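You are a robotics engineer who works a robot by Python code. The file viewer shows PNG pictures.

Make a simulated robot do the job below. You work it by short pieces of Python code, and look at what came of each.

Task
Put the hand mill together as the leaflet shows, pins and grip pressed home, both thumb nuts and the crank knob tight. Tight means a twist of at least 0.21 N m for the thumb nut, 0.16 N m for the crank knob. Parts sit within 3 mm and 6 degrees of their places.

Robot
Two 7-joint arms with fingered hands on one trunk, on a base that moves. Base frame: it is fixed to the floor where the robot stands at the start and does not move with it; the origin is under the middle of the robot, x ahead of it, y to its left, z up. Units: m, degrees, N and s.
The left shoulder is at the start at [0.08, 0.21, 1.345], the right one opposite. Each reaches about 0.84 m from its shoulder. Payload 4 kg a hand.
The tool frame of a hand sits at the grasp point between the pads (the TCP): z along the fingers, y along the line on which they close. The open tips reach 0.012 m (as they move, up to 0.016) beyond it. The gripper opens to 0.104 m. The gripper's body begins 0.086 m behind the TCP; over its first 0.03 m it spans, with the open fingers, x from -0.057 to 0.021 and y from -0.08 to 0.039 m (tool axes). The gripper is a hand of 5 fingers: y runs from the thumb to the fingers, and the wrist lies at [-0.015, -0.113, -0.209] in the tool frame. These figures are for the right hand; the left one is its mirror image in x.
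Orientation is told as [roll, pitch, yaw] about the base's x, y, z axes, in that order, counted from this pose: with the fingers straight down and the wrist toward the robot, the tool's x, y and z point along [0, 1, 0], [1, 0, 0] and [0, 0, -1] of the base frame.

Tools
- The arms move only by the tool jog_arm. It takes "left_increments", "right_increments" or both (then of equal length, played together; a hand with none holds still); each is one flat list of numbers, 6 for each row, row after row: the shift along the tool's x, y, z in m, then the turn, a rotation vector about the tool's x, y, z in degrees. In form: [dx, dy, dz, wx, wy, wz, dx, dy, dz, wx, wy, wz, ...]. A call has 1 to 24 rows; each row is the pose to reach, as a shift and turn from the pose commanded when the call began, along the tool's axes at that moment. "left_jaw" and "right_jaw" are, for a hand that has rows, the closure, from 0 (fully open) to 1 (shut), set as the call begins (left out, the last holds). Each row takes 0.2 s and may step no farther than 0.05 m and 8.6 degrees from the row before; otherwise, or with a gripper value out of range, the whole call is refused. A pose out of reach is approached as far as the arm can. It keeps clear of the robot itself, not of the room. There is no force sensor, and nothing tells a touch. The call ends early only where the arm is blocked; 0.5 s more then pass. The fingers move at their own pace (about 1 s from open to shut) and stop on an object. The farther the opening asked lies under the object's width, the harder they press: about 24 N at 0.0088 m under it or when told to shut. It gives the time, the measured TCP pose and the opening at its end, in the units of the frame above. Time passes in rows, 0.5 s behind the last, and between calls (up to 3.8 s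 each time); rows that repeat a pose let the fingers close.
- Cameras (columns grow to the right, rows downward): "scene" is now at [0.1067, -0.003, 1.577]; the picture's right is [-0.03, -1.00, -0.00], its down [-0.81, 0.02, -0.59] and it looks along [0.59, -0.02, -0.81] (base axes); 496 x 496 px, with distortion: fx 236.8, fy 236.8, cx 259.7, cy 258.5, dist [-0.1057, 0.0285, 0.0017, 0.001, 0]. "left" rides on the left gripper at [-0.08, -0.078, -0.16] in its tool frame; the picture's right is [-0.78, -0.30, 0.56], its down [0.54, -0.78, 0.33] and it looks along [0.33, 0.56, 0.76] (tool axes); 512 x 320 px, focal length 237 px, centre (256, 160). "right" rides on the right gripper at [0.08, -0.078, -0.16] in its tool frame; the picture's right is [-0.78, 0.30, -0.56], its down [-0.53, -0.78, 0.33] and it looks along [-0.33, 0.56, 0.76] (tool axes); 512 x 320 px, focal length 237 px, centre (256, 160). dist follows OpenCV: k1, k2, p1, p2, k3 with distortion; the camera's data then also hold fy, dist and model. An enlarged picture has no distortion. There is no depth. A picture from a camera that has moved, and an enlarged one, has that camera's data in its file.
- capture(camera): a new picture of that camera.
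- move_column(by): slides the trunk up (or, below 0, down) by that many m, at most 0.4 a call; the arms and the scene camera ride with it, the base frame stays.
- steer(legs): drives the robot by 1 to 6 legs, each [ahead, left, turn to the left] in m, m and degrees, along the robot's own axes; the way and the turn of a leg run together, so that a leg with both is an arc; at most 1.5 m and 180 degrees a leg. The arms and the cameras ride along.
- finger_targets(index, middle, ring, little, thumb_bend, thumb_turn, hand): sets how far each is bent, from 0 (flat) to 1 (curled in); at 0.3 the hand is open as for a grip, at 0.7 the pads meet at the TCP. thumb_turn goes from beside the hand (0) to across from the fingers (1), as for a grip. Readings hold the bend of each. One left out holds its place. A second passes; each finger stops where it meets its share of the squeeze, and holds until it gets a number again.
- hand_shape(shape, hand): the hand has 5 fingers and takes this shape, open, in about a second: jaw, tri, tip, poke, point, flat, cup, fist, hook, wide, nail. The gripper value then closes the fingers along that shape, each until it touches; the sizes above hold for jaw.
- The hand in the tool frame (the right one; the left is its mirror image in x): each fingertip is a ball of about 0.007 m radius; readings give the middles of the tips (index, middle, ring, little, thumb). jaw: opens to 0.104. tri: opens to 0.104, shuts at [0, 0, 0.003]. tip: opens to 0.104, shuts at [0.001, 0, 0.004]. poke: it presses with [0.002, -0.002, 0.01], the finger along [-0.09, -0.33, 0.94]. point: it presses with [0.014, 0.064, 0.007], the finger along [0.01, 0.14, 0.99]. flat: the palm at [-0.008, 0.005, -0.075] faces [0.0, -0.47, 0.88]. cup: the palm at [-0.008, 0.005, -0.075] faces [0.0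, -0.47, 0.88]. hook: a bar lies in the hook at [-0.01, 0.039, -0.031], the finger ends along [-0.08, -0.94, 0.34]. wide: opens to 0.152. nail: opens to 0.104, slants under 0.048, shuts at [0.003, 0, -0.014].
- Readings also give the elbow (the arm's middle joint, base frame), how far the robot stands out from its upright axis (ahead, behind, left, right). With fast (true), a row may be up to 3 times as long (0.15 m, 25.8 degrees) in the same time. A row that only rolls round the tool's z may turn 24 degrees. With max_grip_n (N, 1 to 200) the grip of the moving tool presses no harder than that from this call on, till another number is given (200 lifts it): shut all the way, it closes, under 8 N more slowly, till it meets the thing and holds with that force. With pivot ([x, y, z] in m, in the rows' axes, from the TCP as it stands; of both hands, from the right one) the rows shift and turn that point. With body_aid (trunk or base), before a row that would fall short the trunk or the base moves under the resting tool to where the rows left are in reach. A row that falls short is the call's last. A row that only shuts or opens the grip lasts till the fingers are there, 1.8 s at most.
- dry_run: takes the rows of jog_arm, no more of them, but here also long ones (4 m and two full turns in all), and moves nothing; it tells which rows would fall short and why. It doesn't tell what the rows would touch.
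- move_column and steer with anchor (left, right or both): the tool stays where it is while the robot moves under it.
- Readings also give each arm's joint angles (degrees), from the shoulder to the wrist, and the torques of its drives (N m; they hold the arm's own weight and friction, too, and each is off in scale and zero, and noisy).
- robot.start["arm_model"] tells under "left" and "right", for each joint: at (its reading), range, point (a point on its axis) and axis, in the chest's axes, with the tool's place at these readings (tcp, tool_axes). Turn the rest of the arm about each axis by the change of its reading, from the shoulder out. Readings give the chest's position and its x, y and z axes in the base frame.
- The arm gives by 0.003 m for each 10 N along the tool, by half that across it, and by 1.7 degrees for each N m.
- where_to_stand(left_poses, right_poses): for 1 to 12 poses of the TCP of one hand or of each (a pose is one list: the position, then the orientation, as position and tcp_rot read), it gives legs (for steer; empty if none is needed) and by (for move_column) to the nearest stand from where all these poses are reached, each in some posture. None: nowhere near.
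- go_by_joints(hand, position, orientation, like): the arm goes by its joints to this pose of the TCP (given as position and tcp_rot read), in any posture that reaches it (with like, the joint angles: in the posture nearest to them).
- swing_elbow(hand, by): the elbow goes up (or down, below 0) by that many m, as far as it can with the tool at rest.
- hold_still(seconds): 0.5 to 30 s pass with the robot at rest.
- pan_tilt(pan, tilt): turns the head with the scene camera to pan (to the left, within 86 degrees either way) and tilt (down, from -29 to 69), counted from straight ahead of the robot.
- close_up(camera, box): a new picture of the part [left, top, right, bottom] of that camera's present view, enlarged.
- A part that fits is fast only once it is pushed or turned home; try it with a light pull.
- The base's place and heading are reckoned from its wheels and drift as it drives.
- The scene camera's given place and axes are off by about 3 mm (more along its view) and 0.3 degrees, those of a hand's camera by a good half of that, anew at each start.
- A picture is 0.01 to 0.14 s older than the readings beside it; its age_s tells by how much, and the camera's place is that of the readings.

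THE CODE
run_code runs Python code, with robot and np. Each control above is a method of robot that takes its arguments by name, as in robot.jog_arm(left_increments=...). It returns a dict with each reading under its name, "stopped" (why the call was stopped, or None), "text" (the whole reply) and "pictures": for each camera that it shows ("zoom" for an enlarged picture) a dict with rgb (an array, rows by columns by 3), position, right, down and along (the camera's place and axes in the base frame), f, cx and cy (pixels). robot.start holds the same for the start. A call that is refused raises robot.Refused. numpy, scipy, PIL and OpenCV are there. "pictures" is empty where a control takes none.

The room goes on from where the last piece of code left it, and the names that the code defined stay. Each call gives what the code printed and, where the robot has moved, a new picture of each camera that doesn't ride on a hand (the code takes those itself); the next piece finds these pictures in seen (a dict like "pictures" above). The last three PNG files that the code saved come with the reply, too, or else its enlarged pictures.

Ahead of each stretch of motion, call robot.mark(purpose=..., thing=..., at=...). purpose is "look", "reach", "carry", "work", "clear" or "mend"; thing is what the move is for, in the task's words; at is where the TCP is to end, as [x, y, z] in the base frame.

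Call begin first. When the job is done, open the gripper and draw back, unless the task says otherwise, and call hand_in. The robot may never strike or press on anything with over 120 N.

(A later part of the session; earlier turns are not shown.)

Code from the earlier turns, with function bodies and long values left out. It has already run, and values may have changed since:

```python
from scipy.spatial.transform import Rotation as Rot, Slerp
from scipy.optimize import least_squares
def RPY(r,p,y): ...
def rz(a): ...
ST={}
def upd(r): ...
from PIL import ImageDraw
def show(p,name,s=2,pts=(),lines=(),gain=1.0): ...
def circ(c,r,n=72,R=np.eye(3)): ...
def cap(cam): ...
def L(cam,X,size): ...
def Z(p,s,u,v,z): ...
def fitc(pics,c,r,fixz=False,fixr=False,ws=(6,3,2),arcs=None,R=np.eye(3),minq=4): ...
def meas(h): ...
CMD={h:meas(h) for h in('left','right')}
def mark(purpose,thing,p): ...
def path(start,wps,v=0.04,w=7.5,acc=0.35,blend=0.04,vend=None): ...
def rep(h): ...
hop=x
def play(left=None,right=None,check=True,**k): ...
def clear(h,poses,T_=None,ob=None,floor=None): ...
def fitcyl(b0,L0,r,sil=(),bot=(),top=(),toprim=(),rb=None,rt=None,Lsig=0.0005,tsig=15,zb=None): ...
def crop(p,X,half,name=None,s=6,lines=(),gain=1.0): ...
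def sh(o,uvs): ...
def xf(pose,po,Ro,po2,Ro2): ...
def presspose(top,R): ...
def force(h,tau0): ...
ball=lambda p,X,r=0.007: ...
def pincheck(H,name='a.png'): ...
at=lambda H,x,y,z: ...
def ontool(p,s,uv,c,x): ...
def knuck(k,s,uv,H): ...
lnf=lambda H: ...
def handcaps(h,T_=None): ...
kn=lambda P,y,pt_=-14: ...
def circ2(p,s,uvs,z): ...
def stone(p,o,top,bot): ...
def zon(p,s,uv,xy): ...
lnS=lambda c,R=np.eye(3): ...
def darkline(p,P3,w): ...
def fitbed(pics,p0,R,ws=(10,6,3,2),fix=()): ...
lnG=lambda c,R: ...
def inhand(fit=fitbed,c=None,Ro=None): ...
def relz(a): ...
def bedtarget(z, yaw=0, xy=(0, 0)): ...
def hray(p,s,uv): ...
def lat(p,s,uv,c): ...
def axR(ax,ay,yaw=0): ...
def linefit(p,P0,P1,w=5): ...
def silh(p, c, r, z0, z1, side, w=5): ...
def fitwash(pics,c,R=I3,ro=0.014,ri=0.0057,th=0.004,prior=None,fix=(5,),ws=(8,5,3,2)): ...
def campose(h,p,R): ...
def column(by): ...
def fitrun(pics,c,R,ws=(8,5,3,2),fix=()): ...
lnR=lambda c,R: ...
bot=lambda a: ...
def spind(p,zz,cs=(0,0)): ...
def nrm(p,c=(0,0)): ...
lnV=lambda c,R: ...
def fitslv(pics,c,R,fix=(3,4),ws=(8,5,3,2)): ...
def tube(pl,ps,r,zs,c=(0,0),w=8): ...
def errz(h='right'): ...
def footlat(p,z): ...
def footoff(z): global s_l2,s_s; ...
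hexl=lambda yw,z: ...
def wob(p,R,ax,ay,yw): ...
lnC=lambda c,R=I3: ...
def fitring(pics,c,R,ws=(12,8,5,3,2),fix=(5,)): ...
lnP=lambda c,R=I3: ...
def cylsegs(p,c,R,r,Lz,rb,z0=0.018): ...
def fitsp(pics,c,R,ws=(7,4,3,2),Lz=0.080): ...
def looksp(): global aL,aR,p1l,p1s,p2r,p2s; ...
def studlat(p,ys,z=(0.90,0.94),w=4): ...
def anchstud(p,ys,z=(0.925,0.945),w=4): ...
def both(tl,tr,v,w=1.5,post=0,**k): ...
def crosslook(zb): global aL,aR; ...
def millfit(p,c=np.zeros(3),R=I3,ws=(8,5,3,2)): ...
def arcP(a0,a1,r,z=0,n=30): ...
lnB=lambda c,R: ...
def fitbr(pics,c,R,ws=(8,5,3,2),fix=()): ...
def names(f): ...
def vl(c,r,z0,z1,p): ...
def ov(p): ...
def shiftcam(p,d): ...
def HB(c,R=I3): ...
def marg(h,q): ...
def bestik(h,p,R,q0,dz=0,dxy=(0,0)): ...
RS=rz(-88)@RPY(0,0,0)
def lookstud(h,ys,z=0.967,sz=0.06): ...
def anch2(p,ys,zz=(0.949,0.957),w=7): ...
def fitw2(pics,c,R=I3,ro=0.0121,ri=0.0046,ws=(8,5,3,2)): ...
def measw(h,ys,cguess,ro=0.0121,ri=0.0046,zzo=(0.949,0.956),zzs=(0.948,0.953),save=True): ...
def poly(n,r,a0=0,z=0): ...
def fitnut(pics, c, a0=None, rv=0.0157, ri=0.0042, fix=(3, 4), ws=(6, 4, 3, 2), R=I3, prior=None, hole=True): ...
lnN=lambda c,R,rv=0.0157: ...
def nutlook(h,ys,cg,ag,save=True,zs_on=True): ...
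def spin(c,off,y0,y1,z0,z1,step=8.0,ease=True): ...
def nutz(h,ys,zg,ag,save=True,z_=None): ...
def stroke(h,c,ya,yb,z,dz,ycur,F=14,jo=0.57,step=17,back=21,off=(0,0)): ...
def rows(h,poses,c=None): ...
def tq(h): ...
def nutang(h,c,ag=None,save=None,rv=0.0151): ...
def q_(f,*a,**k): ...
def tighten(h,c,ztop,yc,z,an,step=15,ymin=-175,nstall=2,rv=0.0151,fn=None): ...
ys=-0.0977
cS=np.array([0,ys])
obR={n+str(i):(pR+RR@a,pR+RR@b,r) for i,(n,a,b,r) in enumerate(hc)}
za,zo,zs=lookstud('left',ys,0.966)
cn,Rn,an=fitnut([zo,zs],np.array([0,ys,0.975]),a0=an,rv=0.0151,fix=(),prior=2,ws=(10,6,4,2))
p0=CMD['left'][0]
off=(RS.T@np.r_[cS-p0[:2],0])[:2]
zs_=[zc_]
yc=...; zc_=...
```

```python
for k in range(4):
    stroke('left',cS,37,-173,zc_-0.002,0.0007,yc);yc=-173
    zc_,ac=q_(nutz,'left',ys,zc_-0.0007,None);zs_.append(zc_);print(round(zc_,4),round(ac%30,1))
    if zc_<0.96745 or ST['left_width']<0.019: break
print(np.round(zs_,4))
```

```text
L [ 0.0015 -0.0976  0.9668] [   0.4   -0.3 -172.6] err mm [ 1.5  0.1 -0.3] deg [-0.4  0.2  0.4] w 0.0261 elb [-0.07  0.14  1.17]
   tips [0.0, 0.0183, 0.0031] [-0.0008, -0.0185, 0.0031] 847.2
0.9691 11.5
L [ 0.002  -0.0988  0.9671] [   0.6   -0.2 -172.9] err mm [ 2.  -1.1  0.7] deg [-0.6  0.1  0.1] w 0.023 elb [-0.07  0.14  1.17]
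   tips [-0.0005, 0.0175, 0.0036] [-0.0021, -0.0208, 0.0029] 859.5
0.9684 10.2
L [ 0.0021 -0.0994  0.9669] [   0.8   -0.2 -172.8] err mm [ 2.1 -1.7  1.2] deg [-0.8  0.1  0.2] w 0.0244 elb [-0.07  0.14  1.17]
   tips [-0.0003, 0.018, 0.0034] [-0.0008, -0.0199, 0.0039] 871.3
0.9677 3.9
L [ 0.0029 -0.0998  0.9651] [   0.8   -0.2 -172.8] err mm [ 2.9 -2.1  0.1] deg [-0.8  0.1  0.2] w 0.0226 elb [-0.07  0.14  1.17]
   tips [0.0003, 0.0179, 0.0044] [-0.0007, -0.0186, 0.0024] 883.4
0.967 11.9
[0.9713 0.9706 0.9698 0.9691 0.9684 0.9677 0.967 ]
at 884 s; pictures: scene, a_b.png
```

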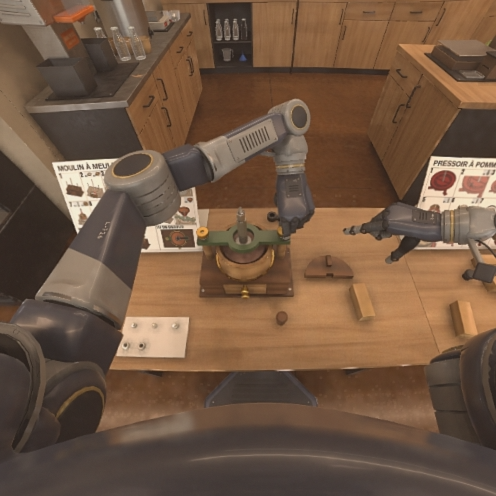

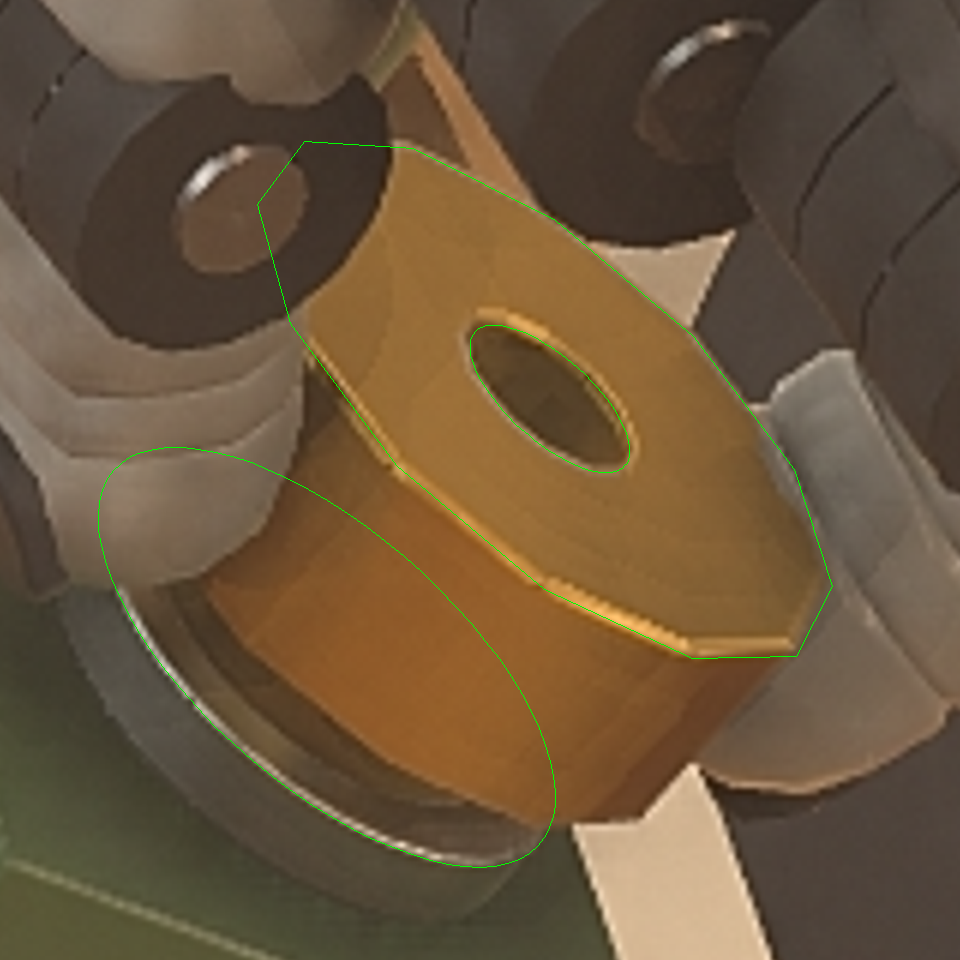

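```python
ya=(ac+15)%30;z=0.9648;print(ya)
play(left=[CMD['left']]+spin(cS,(0,0),yc,ya,CMD['left'][0][2],z,step=21),lj=0.57);yc=ya
an,c2=nutang('left',[0,ys,0.967],None,'a_a.png');tq('left');p,R=meas('left');print('in hand',np.round(R.T@(c2-p)*1000,1),np.round((c2-p)*1000,1),ST['left_joint torques'])
za=L('left',[0,ys,0.967],0.06);c3,_,_=fitnut([za],[c2[0],c2[1],0.967],a0=an,rv=0.0151,fix=(2,3,4));print(np.round(R.T@(c3-p)*1000,1))
zc_,ac=nutz('left',ys,0.967,None)
```

```text
26.936489459803628
L [-0.0002 -0.099   0.9668] [ 0.1 -0.1 26.7] err mm [-0.2 -1.3  2. ] deg [ 0.1 -0.  -0.2] w 0.0449 elb [-0.07  0.16  1.23]
nut [ 0.0023 -0.0948  0.9624] vertex 11.5 axis [0. 0.] 120
  yawerr -0.22 idx [0.0004 0.0289 0.004 ] th [ 0.0001 -0.0303  0.0033] dx 0.3 w 0.0449 tau [-0.96, -0.61, -0.12]
in hand [2.6 4.1 4.4] [ 2.5  4.1 -4.4] [-0.16, 9.55, 4.28, -1.13, -0.96, -0.61, -0.12]
nut [ 0.0015 -0.0972  0.967 ] vertex 15.8 axis [0. 0.] 72
[ 0.8  2.3 -0.2]
nut [ 0.     -0.0977  0.9666] vertex -16.4 axis [0. 0.] 95
crop origin 1074 488 scale 6
at 896 s; pictures: scene, a_a.png, a_b.png
```

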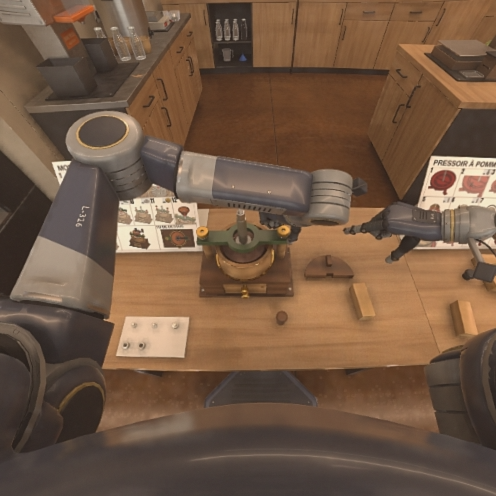

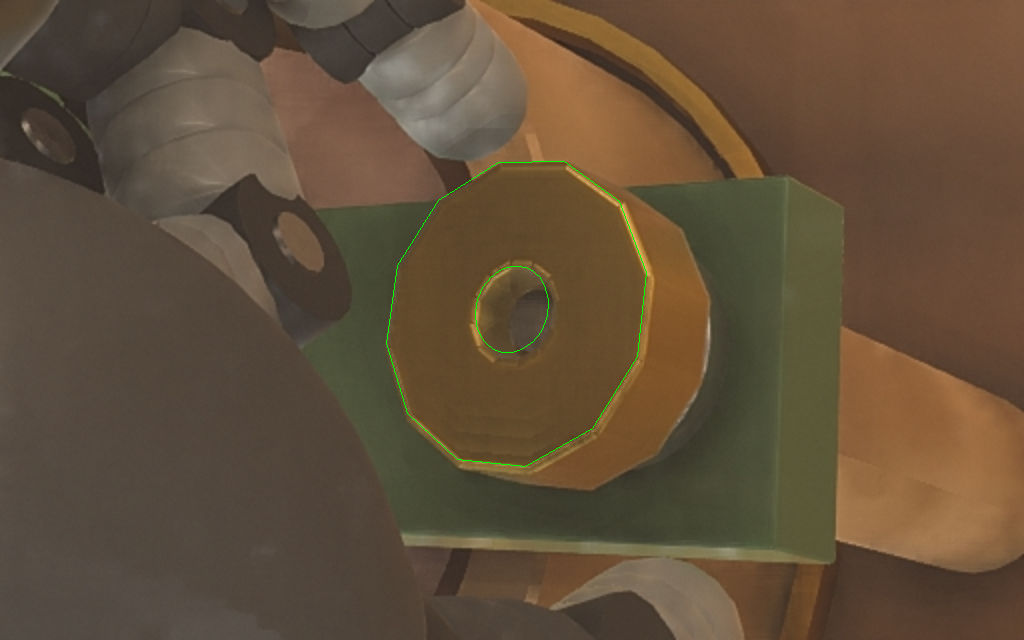

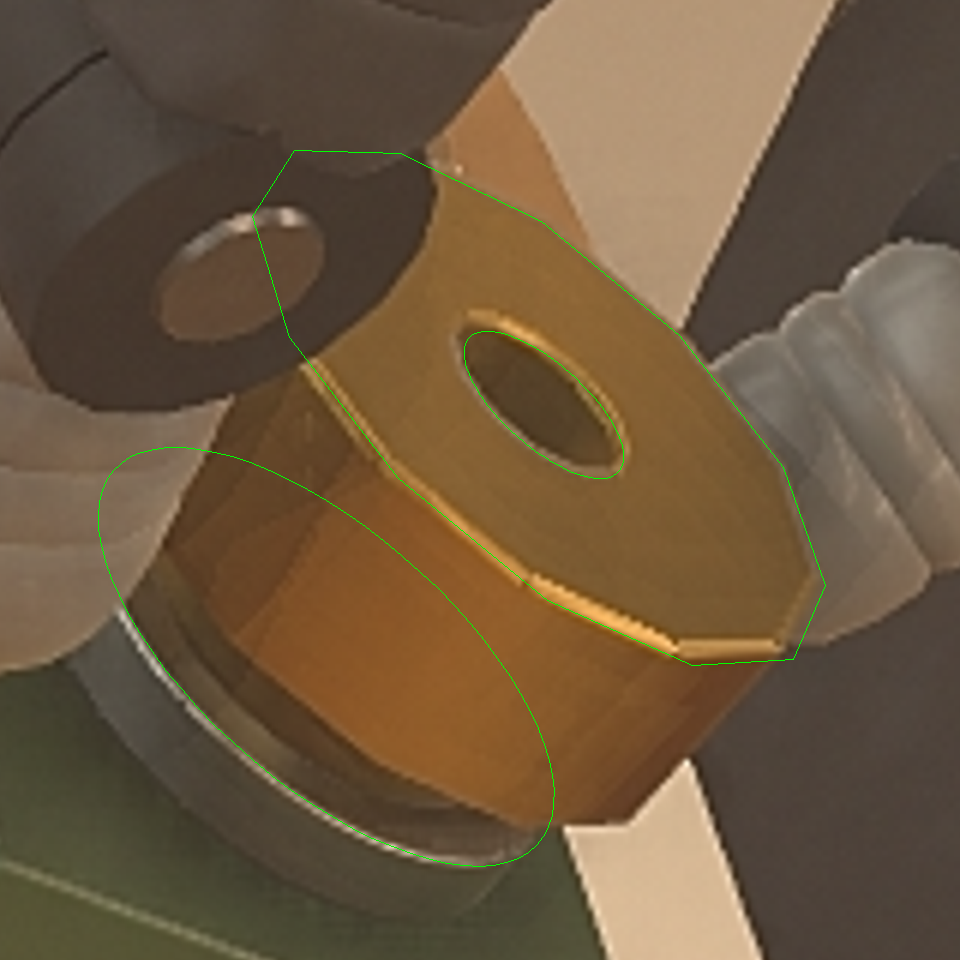

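```python
cS2=np.array([0.0013,ys+0.0004]);z=0.9645
play(left=[(np.r_[cS2,z],CMD['left'][1])]*3,lj=1.0,max_grip_n=200,quiet=True)
an,c2=q_(nutang,'left',[0,ys,0.967],None);tq('left');print(round(an,1))
LOG=[]
def tstep(h,c,ztop,d,z,save='a_a.png'):
    global yc,an
    play(**{h:spin(c,(0,0),yc,yc-d,z,z,step=7,ease=False)},quiet=True);yc-=d
    an2,c2=q_(nutang,h,[c[0],c[1],ztop],None,save);mv=(an-an2+5)%30-5;an=an2
    p,R=meas(h);ye=np.degrees(Rot.from_matrix(R@CMD[h][1].T).as_rotvec())[2];e=np.linalg.norm((p-CMD[h][0])[:2])
    print(round(yc),'ang',round(an,1),'moved',round(mv,1),'perr',round(e*1000,1),end='');tq(h);LOG.append((yc,an,ye,ST[h+'_joint torques'][6]))
    return mv,ye,ST[h+'_joint torques'][6],e
while yc>-150:
    mv,ye,t7,e=tstep('left',cS2,0.9665,20,z)
    if t7<-0.42 or ye>0.55 or e>0.005 or ST['left_width']<0.018 or mv<8: break
```

```text
yawerr -0.12 idx [0.0002 0.0211 0.0038] th [ 0.0005 -0.0212  0.0036] dx -0.3 w 0.0268 tau [-0.99, -0.57, -0.15]
10.2
7 ang 15.7 moved 24.5 perr 0.1  yawerr -0.22 idx [0.0004 0.0183 0.0027] th [-0.0031 -0.0184  0.0027] dx 3.5 w 0.0228 tau [-1.58, 0.41, -0.03]
-13 ang 23.4 moved 22.3 perr 0.5  yawerr -0.02 idx [0.0004 0.0183 0.0027] th [-0.0004 -0.0185  0.0034] dx 0.8 w 0.0229 tau [-1.42, -0.04, -0.15]
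-33 ang 0.0 moved 23.4 perr 0.9  yawerr -0.32 idx [0.0004 0.0183 0.0027] th [ 0.0006 -0.0186  0.0021] dx -0.2 w 0.0227 tau [-1.14, 0.11, -0.25]
-53 ang 14.5 moved 15.5 perr 1.3  yawerr 0.18 idx [0.0004 0.0183 0.0027] th [-0.001  -0.0192  0.0035] dx 1.4 w 0.0228 tau [-0.71, 1.5, -0.03]
-73 ang 21.2 moved 23.3 perr 0.8  yawerr 0.08 idx [0.0004 0.0183 0.0027] th [ 0.0014 -0.0188  0.0029] dx -1.0 w 0.0233 tau [0.17, 1.29, -0.21]
-93 ang 5.5 moved 15.7 perr 0.3  yawerr 0.18 idx [0.0004 0.0183 0.0027] th [-0.0009 -0.0196  0.0026] dx 1.3 w 0.023 tau [1.58, 1.08, -0.13]
-113 ang 16.9 moved 18.6 perr 0.6  yawerr 0.38 idx [0.0004 0.0183 0.0027] th [-0.0009 -0.0196  0.0026] dx 1.3 w 0.0232 tau [1.65, 0.7, -0.17]
-133 ang 25.9 moved 21.0 perr 0.5  yawerr 0.28 idx [0.0004 0.0183 0.0027] th [-0.0009 -0.0196  0.0026] dx 1.3 w 0.0231 tau [1.37, -0.23, -0.26]
-153 ang 8.0 moved 17.9 perr 0.7  yawerr 0.58 idx [0.0004 0.0183 0.0027] th [-0.0009 -0.0196  0.0026] dx 1.3 w 0.0233 tau [1.43, -0.78, -0.42]
at 934 s; pictures: scene, a_a.png
```

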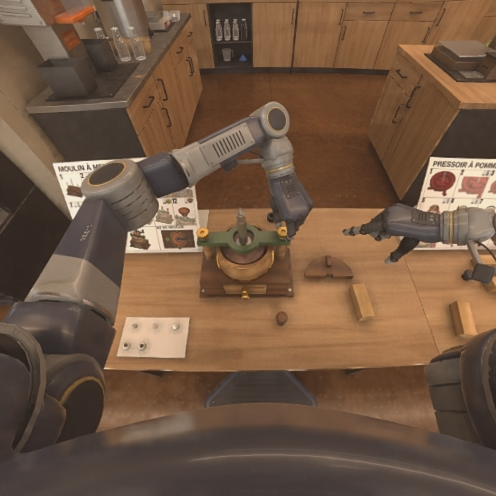

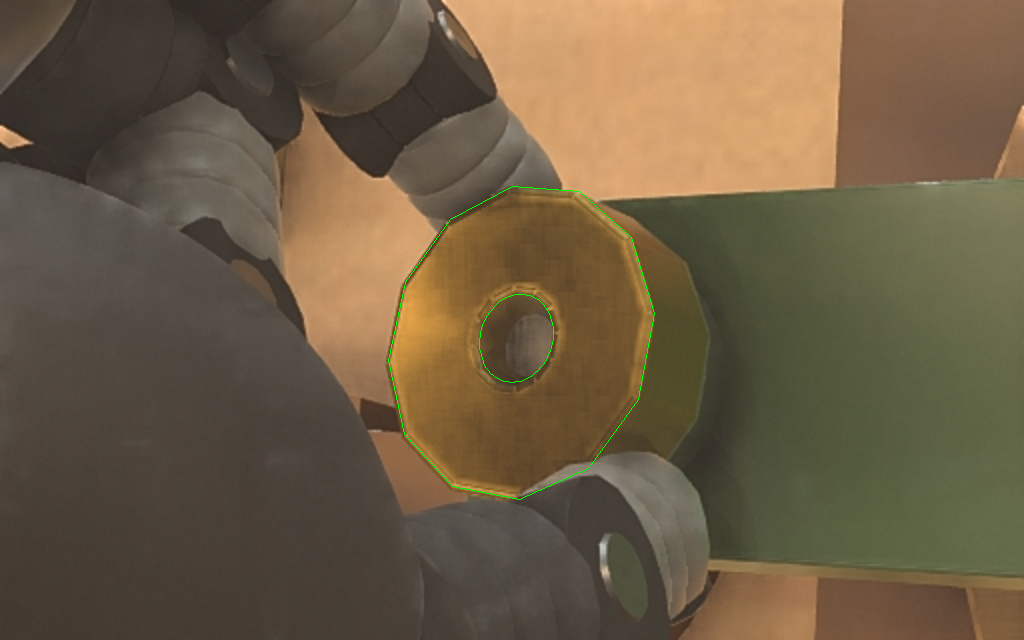

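```python
mv,ye,t7,e=tstep('left',cS2,0.9665,15,z,save='a_c.png')
A0=cap('left');R0p=L('right',[0,ys,0.962],0.06);tau0=np.array(ST['left_joint torques']);q0=np.array(ST['left_joint angles']);m0=meas('left')
play(left=[CMD['left']],lj=0.57)
A1=cap('left');R1p=L('right',[0,ys,0.962],0.06);tau1=np.array(ST['left_joint torques']);q1=np.array(ST['left_joint angles']);m1=meas('left')
an2,c2=nutang('left',[0,ys,0.9665],None,'a_a.png');tq('left');print('nut spring-back',round((an2-an+15)%30-15,1))
print('dtau',np.round(tau0-tau1,2),'dq',np.round(q0-q1,1),'drot',np.round(np.degrees(Rot.from_matrix(m0[1]@m1[1].T).as_rotvec()),2))
import cv2
def camdelta(A0,A1,zt=0.9465):
    g0=cv2.cvtColor(A0['rgb'],cv2.COLOR_RGB2GRAY);g1=cv2.cvtColor(A1['rgb'],cv2.COLOR_RGB2GRAY)
    pts=cv2.goodFeaturesToTrack(g0,400,0.01,6);p1,st,err=cv2.calcOpticalFlowPyrLK(g0,g1,pts,None,winSize=(15,15))
    d=(p1-pts)[:,0];im=show(A0,None,2);dr=ImageDraw.Draw(im)
    for a,b in zip(pts[:,0],d): dr.line([a[0]*2,a[1]*2,a[0]*2+b[0]*20,a[1]*2+b[1]*20],fill=(0,255,0))
    im.save('a_b.png');return pts[:,0],d
P_,D_=camdelta(A0,A1)
```

```text
-168 ang 4.3 moved 3.7 perr 10.7  yawerr -0.82 idx [-0.001   0.0104  0.0018] th [ 0.0073  0.0069 -0.006 ] dx -8.3 w 0.0129 tau [-3.58, -2.84, 0.18]
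L [ 0.0021 -0.0987  0.9645] [  -0.1    0.2 -168.3] err mm [ 0.8 -1.4  0. ] deg [ 0.1 -0.2 -0.2] w 0.0449 elb [-0.07  0.15  1.17]
nut [ 0.0013 -0.0984  0.965 ] vertex 6.2 axis [0. 0.] 116
  yawerr -0.22 idx [-0.0009  0.0296  0.0039] th [ 0.     -0.0307  0.0031] dx -0.9 w 0.0449 tau [0.91, -0.44, -0.07]
nut spring-back 1.9
dtau [ 5.73  2.69 -2.02 -2.64 -4.49 -2.4   0.25] dq [-0.3 -0.3  0.2  0.4  0.5  0.4  0. ] drot [-0.67  0.27 -0.6 ]
at 944 s; pictures: scene, a_c.png, a_a.png, a_b.png
```

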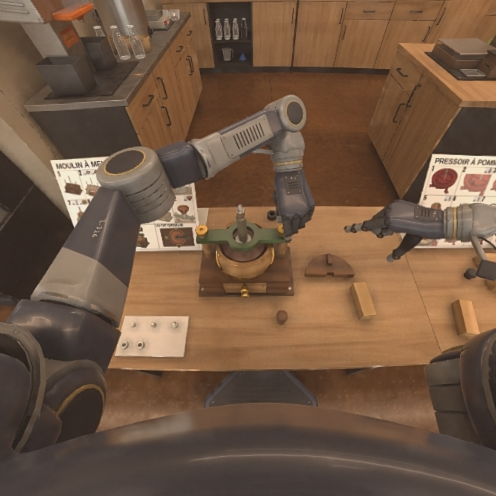

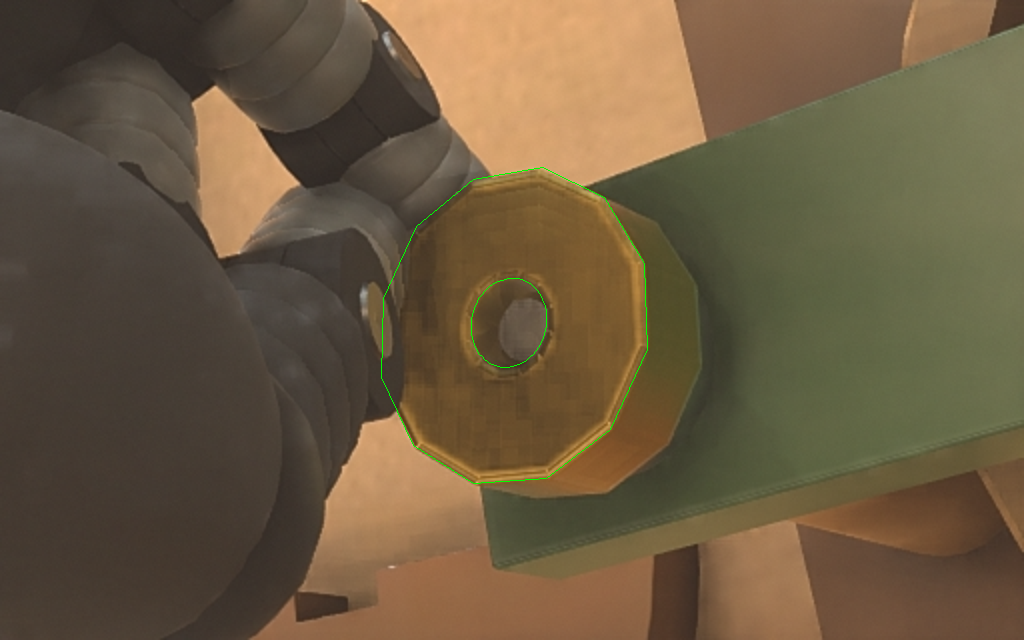

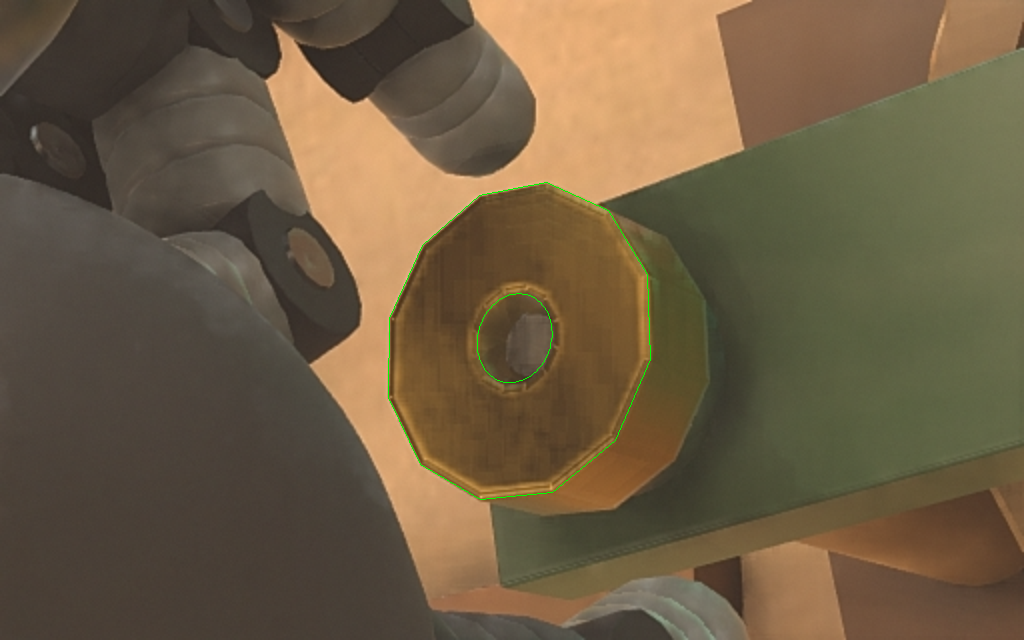

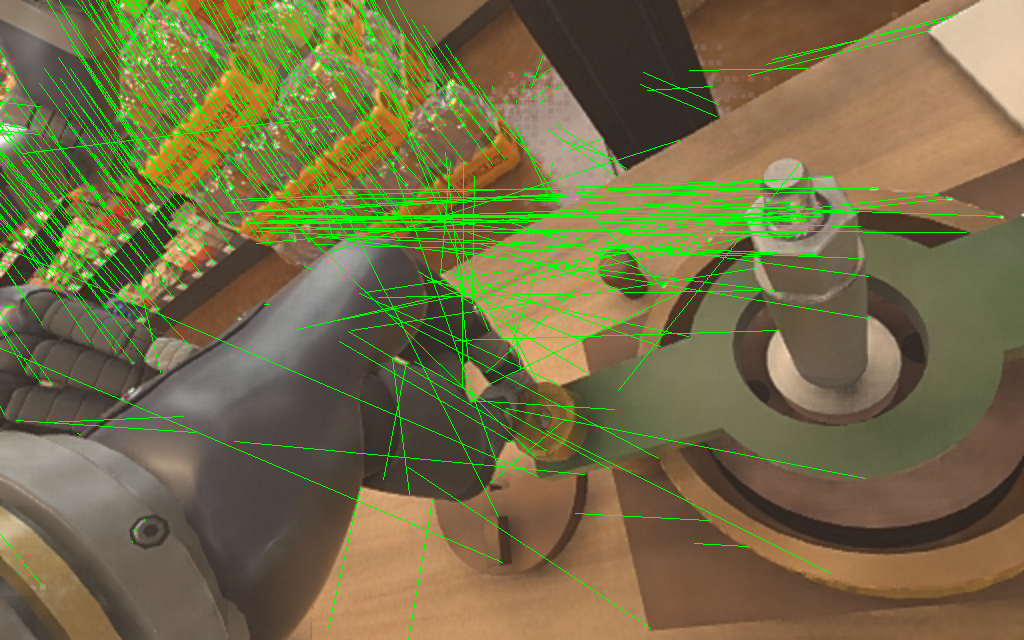

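```python
zh=L('scene',[-0.226,0.485,0.80],0.2);show(zh,'a_s.png',lines=[circ([-0.226,0.485,0.826],0.0585)])
q0=[82,75,-120,95,109,-73,-113]
for yw in(-180,-160,-140,-120,-100,-80,-60,-30,0):
    print(yw,bestik('left',[-0.226,0.485,0.818],rz(yw)@RPY(0,0,0),q0),bestik('left',[0,0,1.115],rz(yw)@RPY(0,0,0),[22,80,-84,94,80,-60,1]))
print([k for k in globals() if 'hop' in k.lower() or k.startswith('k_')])
zo=L('right',[0,-0.0977,0.962],0.07);show(zo,'a_b.png')
zf=L('scene',[0.1,0.24,0.87],0.12);show(zf,'a_c.png')
```

```text
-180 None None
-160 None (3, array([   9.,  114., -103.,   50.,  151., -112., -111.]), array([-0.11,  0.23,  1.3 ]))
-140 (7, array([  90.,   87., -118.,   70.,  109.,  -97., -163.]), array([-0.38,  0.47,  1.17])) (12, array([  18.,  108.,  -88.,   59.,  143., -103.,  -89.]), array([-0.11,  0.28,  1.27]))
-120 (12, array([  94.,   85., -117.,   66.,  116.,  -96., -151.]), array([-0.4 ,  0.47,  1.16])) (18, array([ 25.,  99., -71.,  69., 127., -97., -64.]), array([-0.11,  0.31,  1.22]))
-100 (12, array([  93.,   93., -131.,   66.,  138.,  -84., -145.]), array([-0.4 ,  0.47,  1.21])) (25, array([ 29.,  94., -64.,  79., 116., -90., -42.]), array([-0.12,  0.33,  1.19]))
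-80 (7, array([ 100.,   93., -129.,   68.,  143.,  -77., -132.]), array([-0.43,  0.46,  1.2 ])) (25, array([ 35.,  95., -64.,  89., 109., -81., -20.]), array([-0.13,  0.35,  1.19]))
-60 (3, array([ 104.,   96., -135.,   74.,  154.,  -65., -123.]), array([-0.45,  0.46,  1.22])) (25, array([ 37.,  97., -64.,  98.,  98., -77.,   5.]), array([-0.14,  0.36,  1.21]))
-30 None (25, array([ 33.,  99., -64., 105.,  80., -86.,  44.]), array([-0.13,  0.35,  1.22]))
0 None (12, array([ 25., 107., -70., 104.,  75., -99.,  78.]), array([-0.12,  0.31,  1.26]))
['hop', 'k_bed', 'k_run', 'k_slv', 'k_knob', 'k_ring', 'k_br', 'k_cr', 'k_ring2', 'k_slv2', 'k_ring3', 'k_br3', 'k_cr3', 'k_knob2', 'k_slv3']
at 950 s; pictures: a_s.png, a_b.png, a_c.png
```

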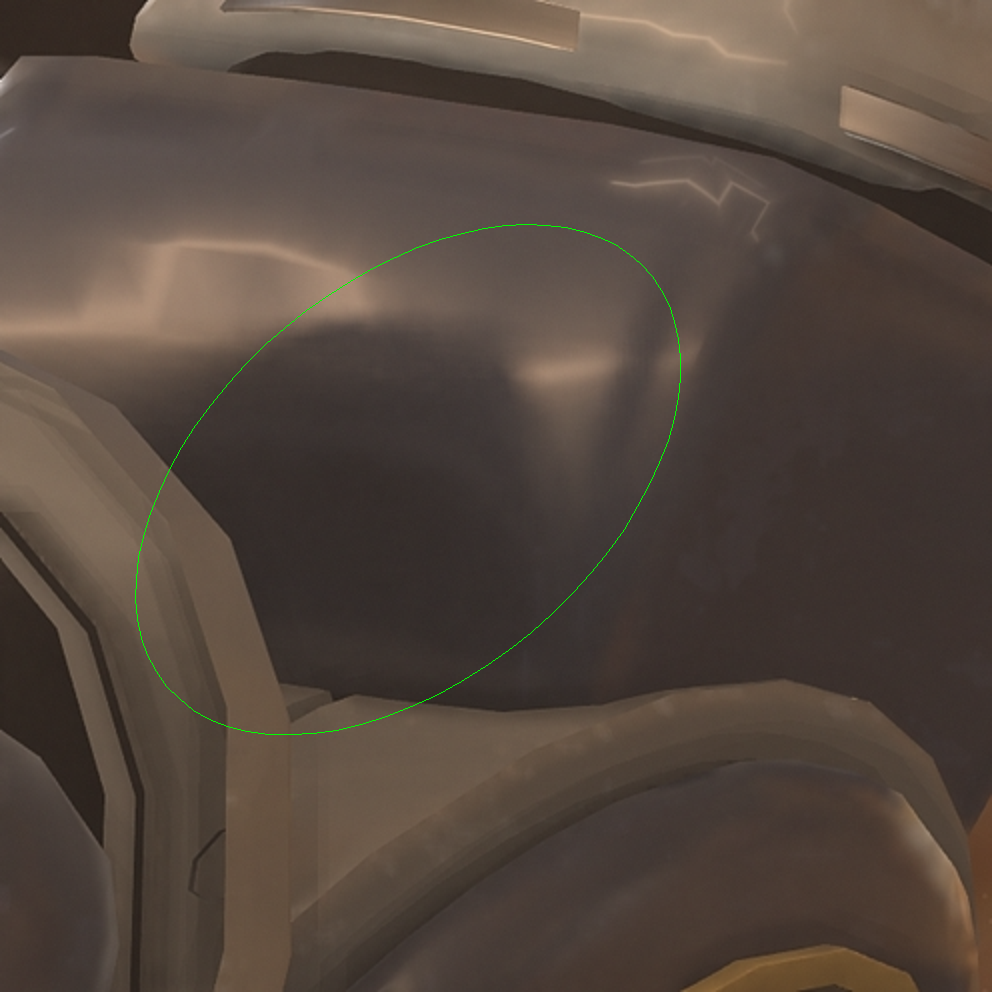

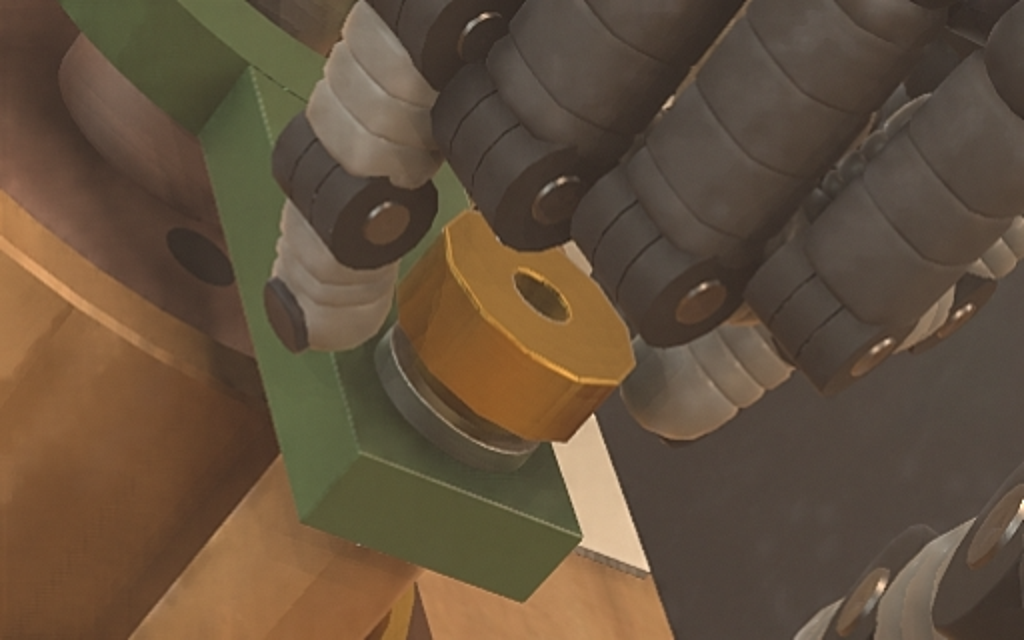

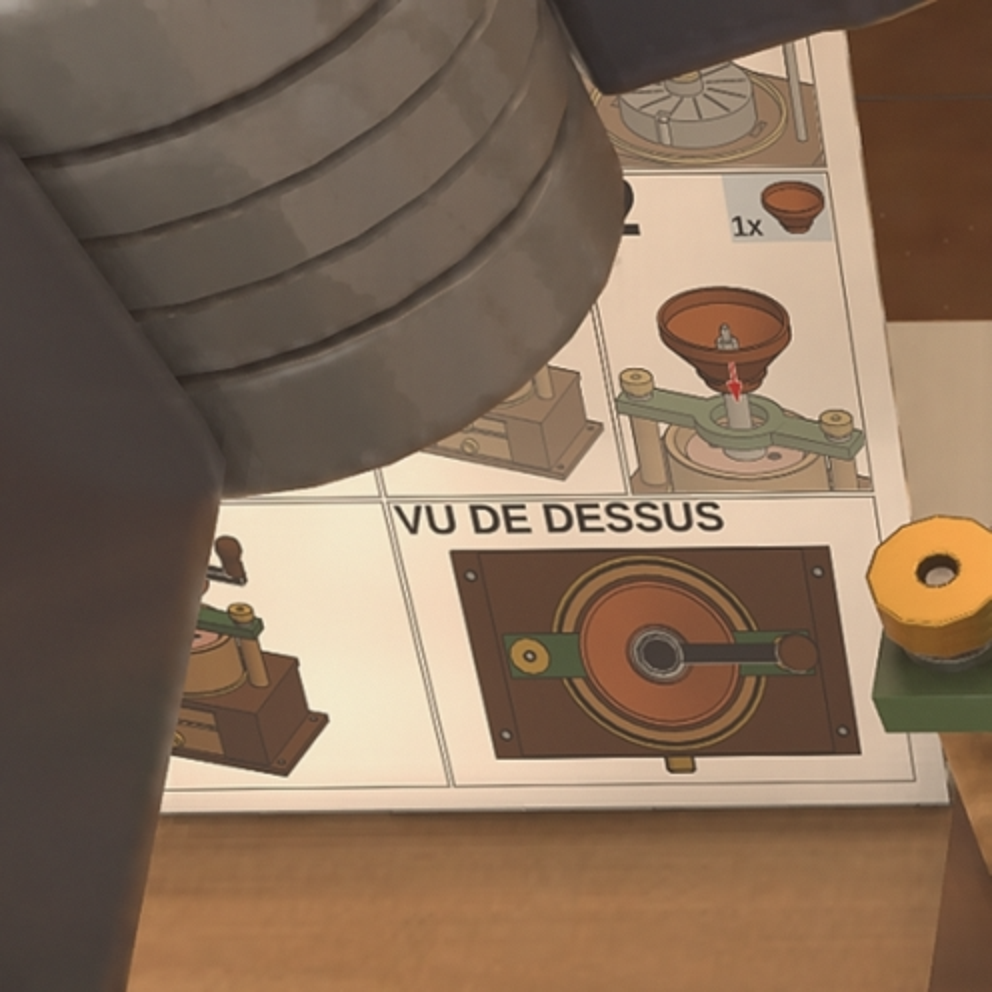

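```python
p0,R0_=CMD['left'];RH=rz(-115)@RPY(0,0,0);ph=np.array([-0.226,0.485,0.885])
wl=[(p0+[0,0,0.04],R0_),([-0.10,-0.07,1.015],rz(-145)@RPY(0,0,0)),([-0.14,0.12,1.0],rz(-122)@RPY(0,0,0)),([-0.21,0.43,0.93],RH),(ph,RH)]
ps_=path(CMD['left'],wl,0.04,7.5,blend=0.035);print(clear('left',ps_[2:]),len(ps_),min(v for v in clear('left',ps_,ob=obR).values()))
mark('reach','copper hopper',[-0.226,0.485,0.818])
play(left=ps_)
upd(robot.hand_shape(shape='wide',hand='left'));rep('left');print(ST['left_fingertips'])
pl=cap('left');show(pl,'a_l.png',lines=[circ([-0.226,0.485,0.826],0.0585)])
zh=L('scene',[-0.226,0.485,0.82],0.2);show(zh,'a_s.png',lines=[circ([-0.226,0.485,0.826],0.0585)])
```

```text
{'spindle': (0.0451, 'thumb', 1), 'studL': (0.1022, 'thumb', 5), 'studR': (0.0355, 'thumb', 0), 'sleeve': (0.0453, 'thumb', 1)} 22 (0.0696, 'f3', 0)
L [-0.2242  0.4858  0.8856] [   0.1   -0.1 -114.9] err mm [1.8 0.8 0.6] deg [-0.1 -0.   0.1] w 0.0449 elb [-0.42  0.47  1.2 ]
L [-0.2253  0.4863  0.8851] [   0.1   -0.1 -114.9] err mm [0.7 1.3 0.1] deg [-0.1 -0.   0.1] w 0.1486 elb [-0.42  0.47  1.2 ]
[[-0.0061, 0.0807, -0.0127], [0.0106, 0.0779, -0.0101], [0.029, 0.0741, -0.0124], [0.0465, 0.0696, -0.0289], [0.0006, -0.0813, -0.0133]]
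at 958 s; pictures: scene, a_l.png, a_s.png
```

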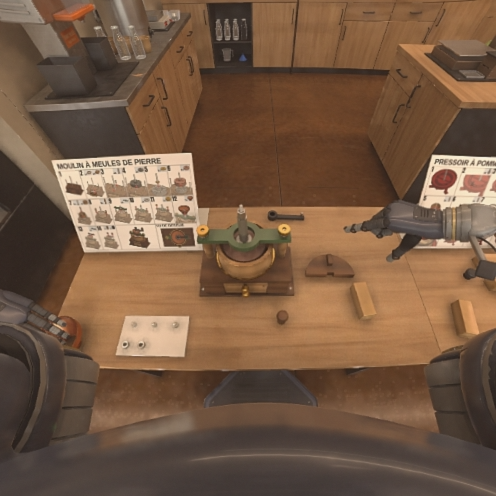

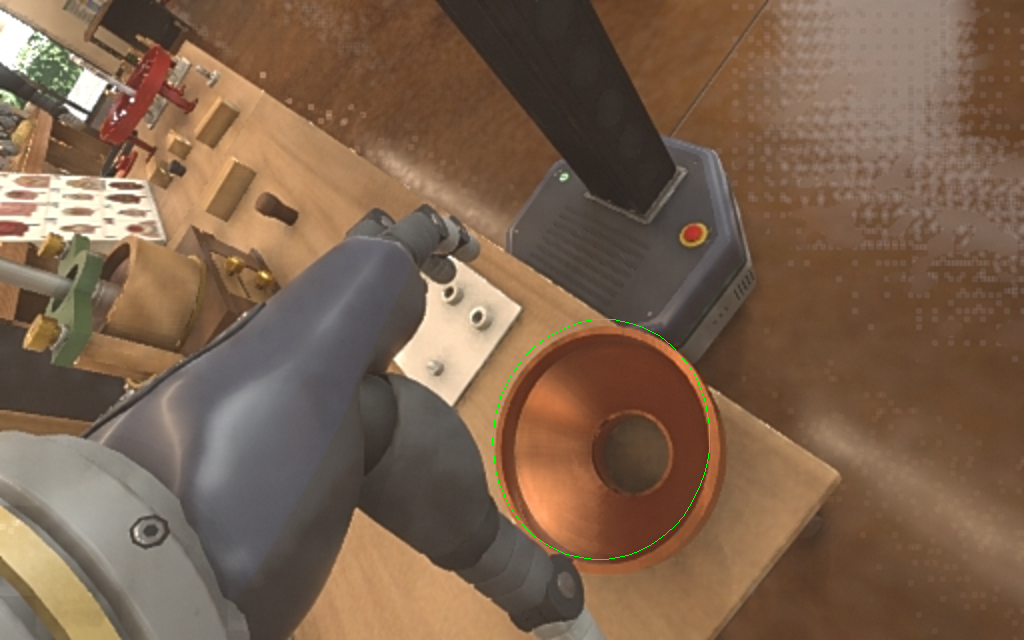

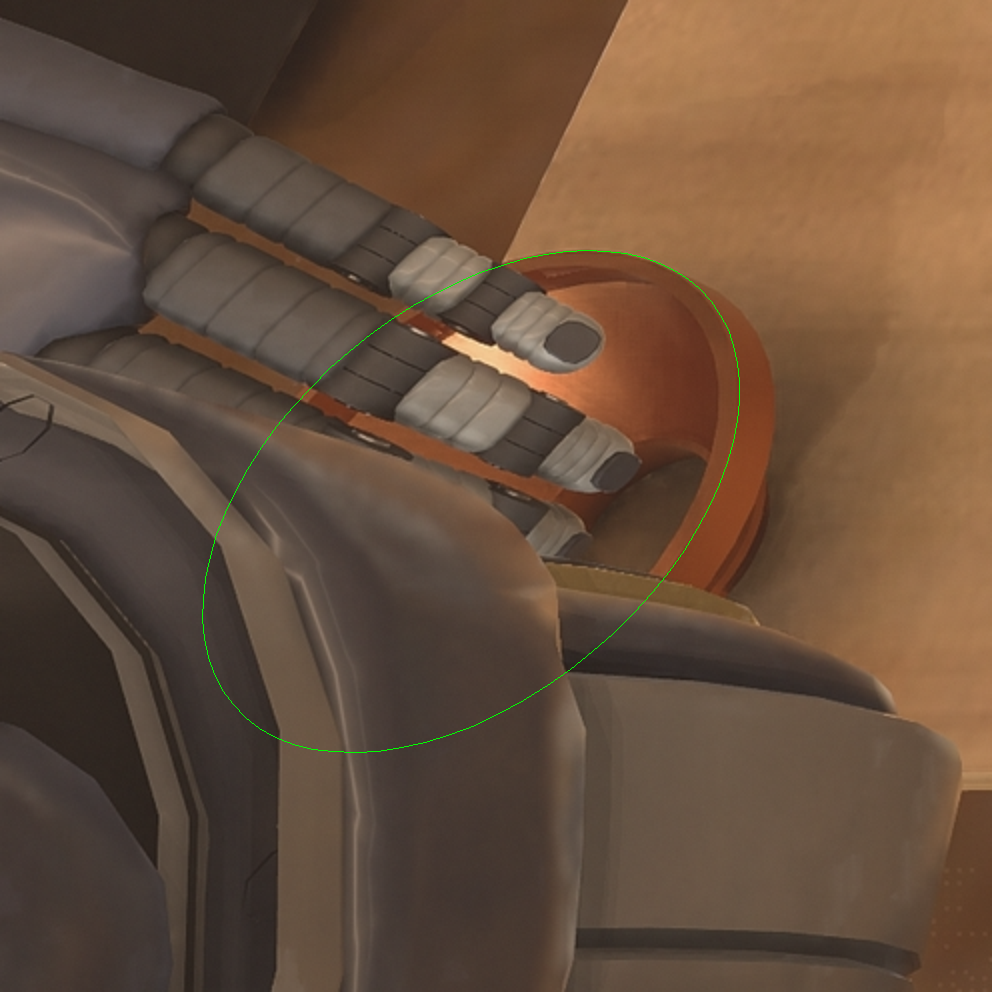

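```python
zl=L('left',[-0.226,0.487,0.82],0.14)
x1,e,n=fitc([zl],[-0.226,0.489,0.826],0.0543,fixz=True,ws=(8,5,3,2));print(x1,e,n)
x2,e,n=fitc([zl,zh],x1[:3],x1[3],ws=(4,3,2),arcs=[None,[(270,360),(0,20)]]);print(x2,e,n)
cH=x1[:3]
show(zl,'a_l.png',lines=[circ(cH,x1[3]),circ(cH,0.0585),circ(cH-[0,0,0.014],0.0585),circ([*cH[:2],0.7605],0.0205)]);print(hop)
```

```text
[-0.2261  0.4897  0.826   0.0572] 0.67 108
[-0.2258  0.4904  0.8247  0.0576] 0.72 134
[-0.1767  0.0243  0.826   0.055 ]
at 961 s; pictures: a_l.png
```

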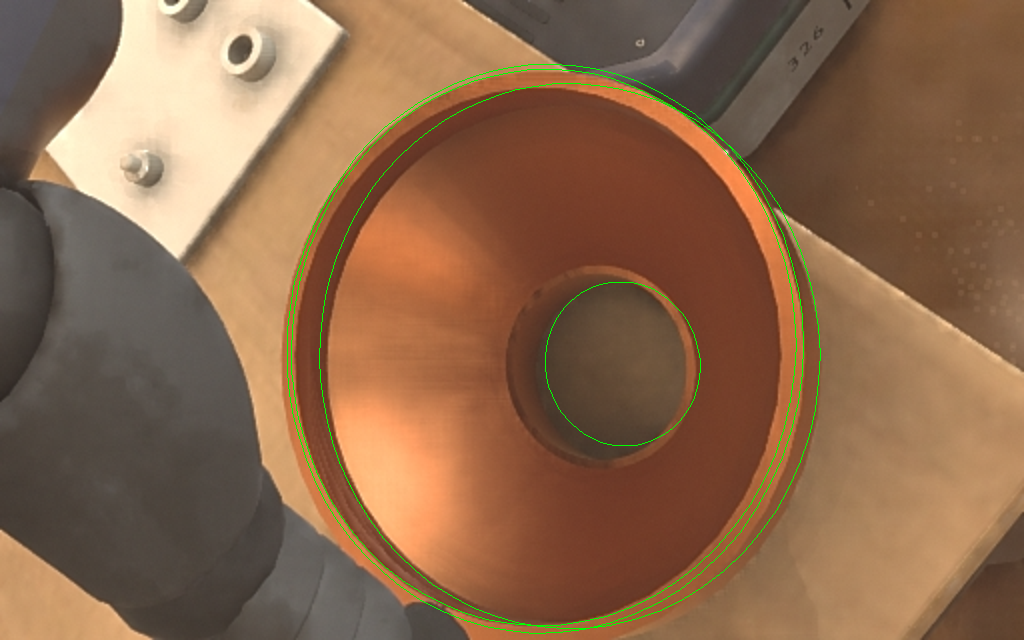

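```python
P=np.array([Z(zl,2,u,v,0.826) for u,v in[(296,355),(780,355),(555,88),(530,622),(700,150),(700,540),(370,160),(360,540)]])
c0=(P[:4].mean(0));print(c0,np.round(np.linalg.norm(P-c0,axis=1),4))
x1,e,n=fitc([zl],c0,0.055,fixz=True,ws=(3,2,2));print(x1,e,n);cH=x1[:3]
show(zl,'a_l.png',lines=[circ(cH,x1[3]),circ(cH,0.0585),circ(cH-[0,0,0.012],0.0585),circ([*cH[:2],0.7605],0.0205)])
show(zh,'a_s.png',lines=[circ(cH,x1[3]),circ(cH,0.0585),circ(cH-[0,0,0.012],0.0585)])
```

```text
[-0.2249  0.4951  0.826 ] [0.059  0.0507 0.0567 0.0521 0.0542 0.0489 0.0605 0.056 ]
[-0.2246  0.4931  0.826   0.0566] 0.51 95
at 961 s; pictures: a_l.png, a_s.png
```

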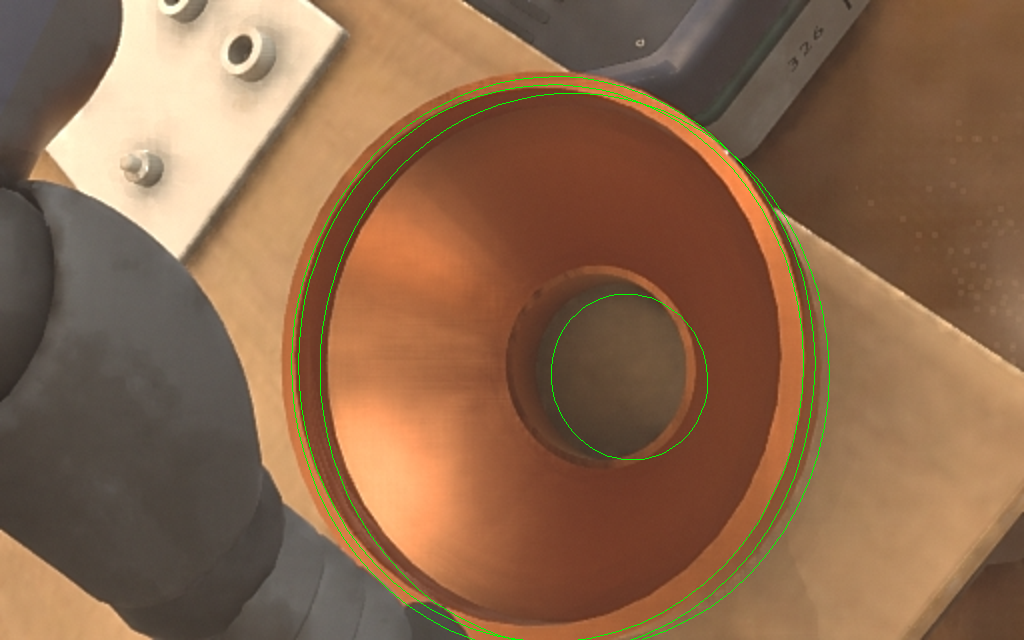

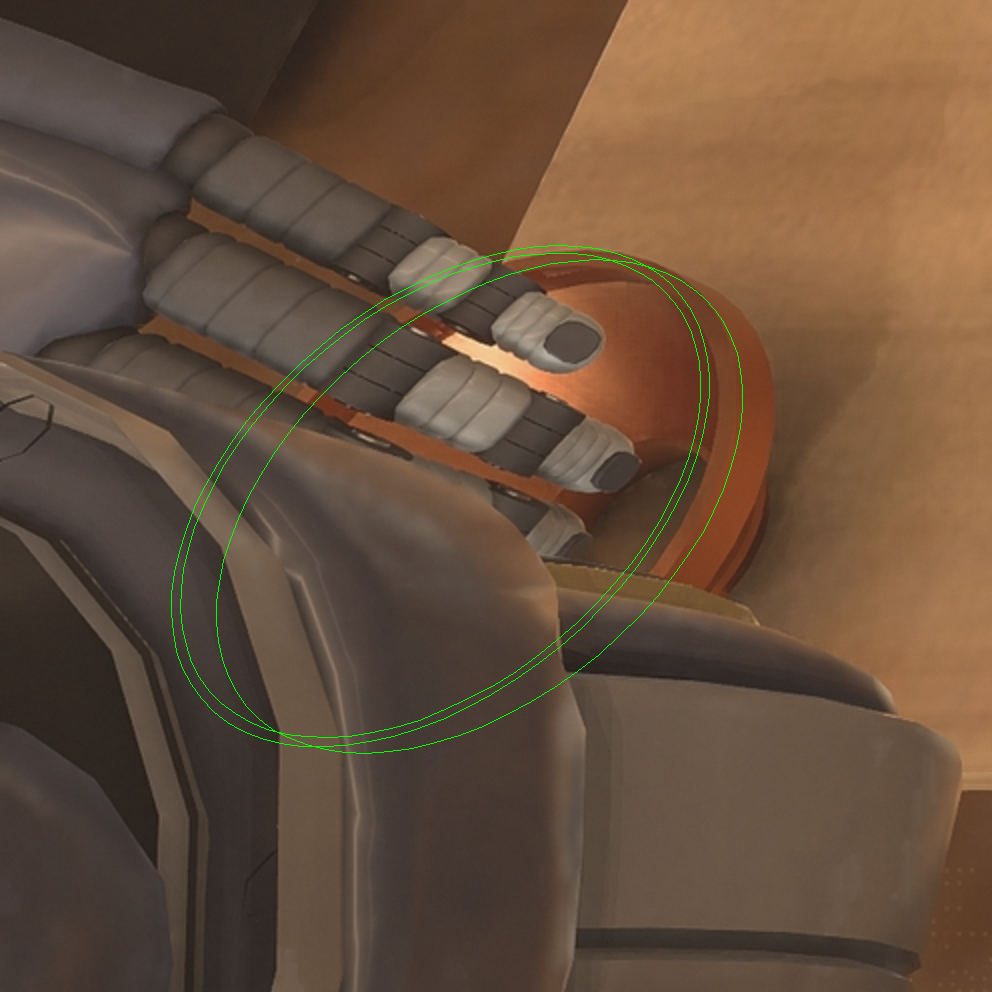

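```python
s=least_squares(lambda x:np.linalg.norm(P[:4,:2]-x[:2],axis=1)-x[2],[-0.225,0.49,0.055]);print(s.x,s.fun)
x1,e,n=fitc([zl],[*s.x[:2],0.826],s.x[2],fixz=True,ws=(2,2));print(x1,e,n);cH=x1[:3]
x2,e,n=fitc([zl,zh],cH,x1[3],ws=(3,2),arcs=[None,[(240,310)]]);print(x2,e,n);cH=x2[:3]
show(zl,'a_l.png',lines=[circ(cH,x2[3]),circ(cH,0.0585),circ(cH-[0,0,0.012],0.0585),circ([*cH[:2],0.7605],0.0205)])
show(zh,'a_s.png',lines=[circ(cH,x2[3]),circ(cH,0.0585),circ(cH-[0,0,0.012],0.0585)])
```

```text
[-0.2242  0.4903  0.0549] [ 0.0001  0.0001 -0.0001 -0.0001]
[-0.2239  0.4904  0.826   0.0552] 0.02 121
[-0.2236  0.4898  0.8248  0.0555] 0.0 128
at 961 s; pictures: a_l.png, a_s.png
```

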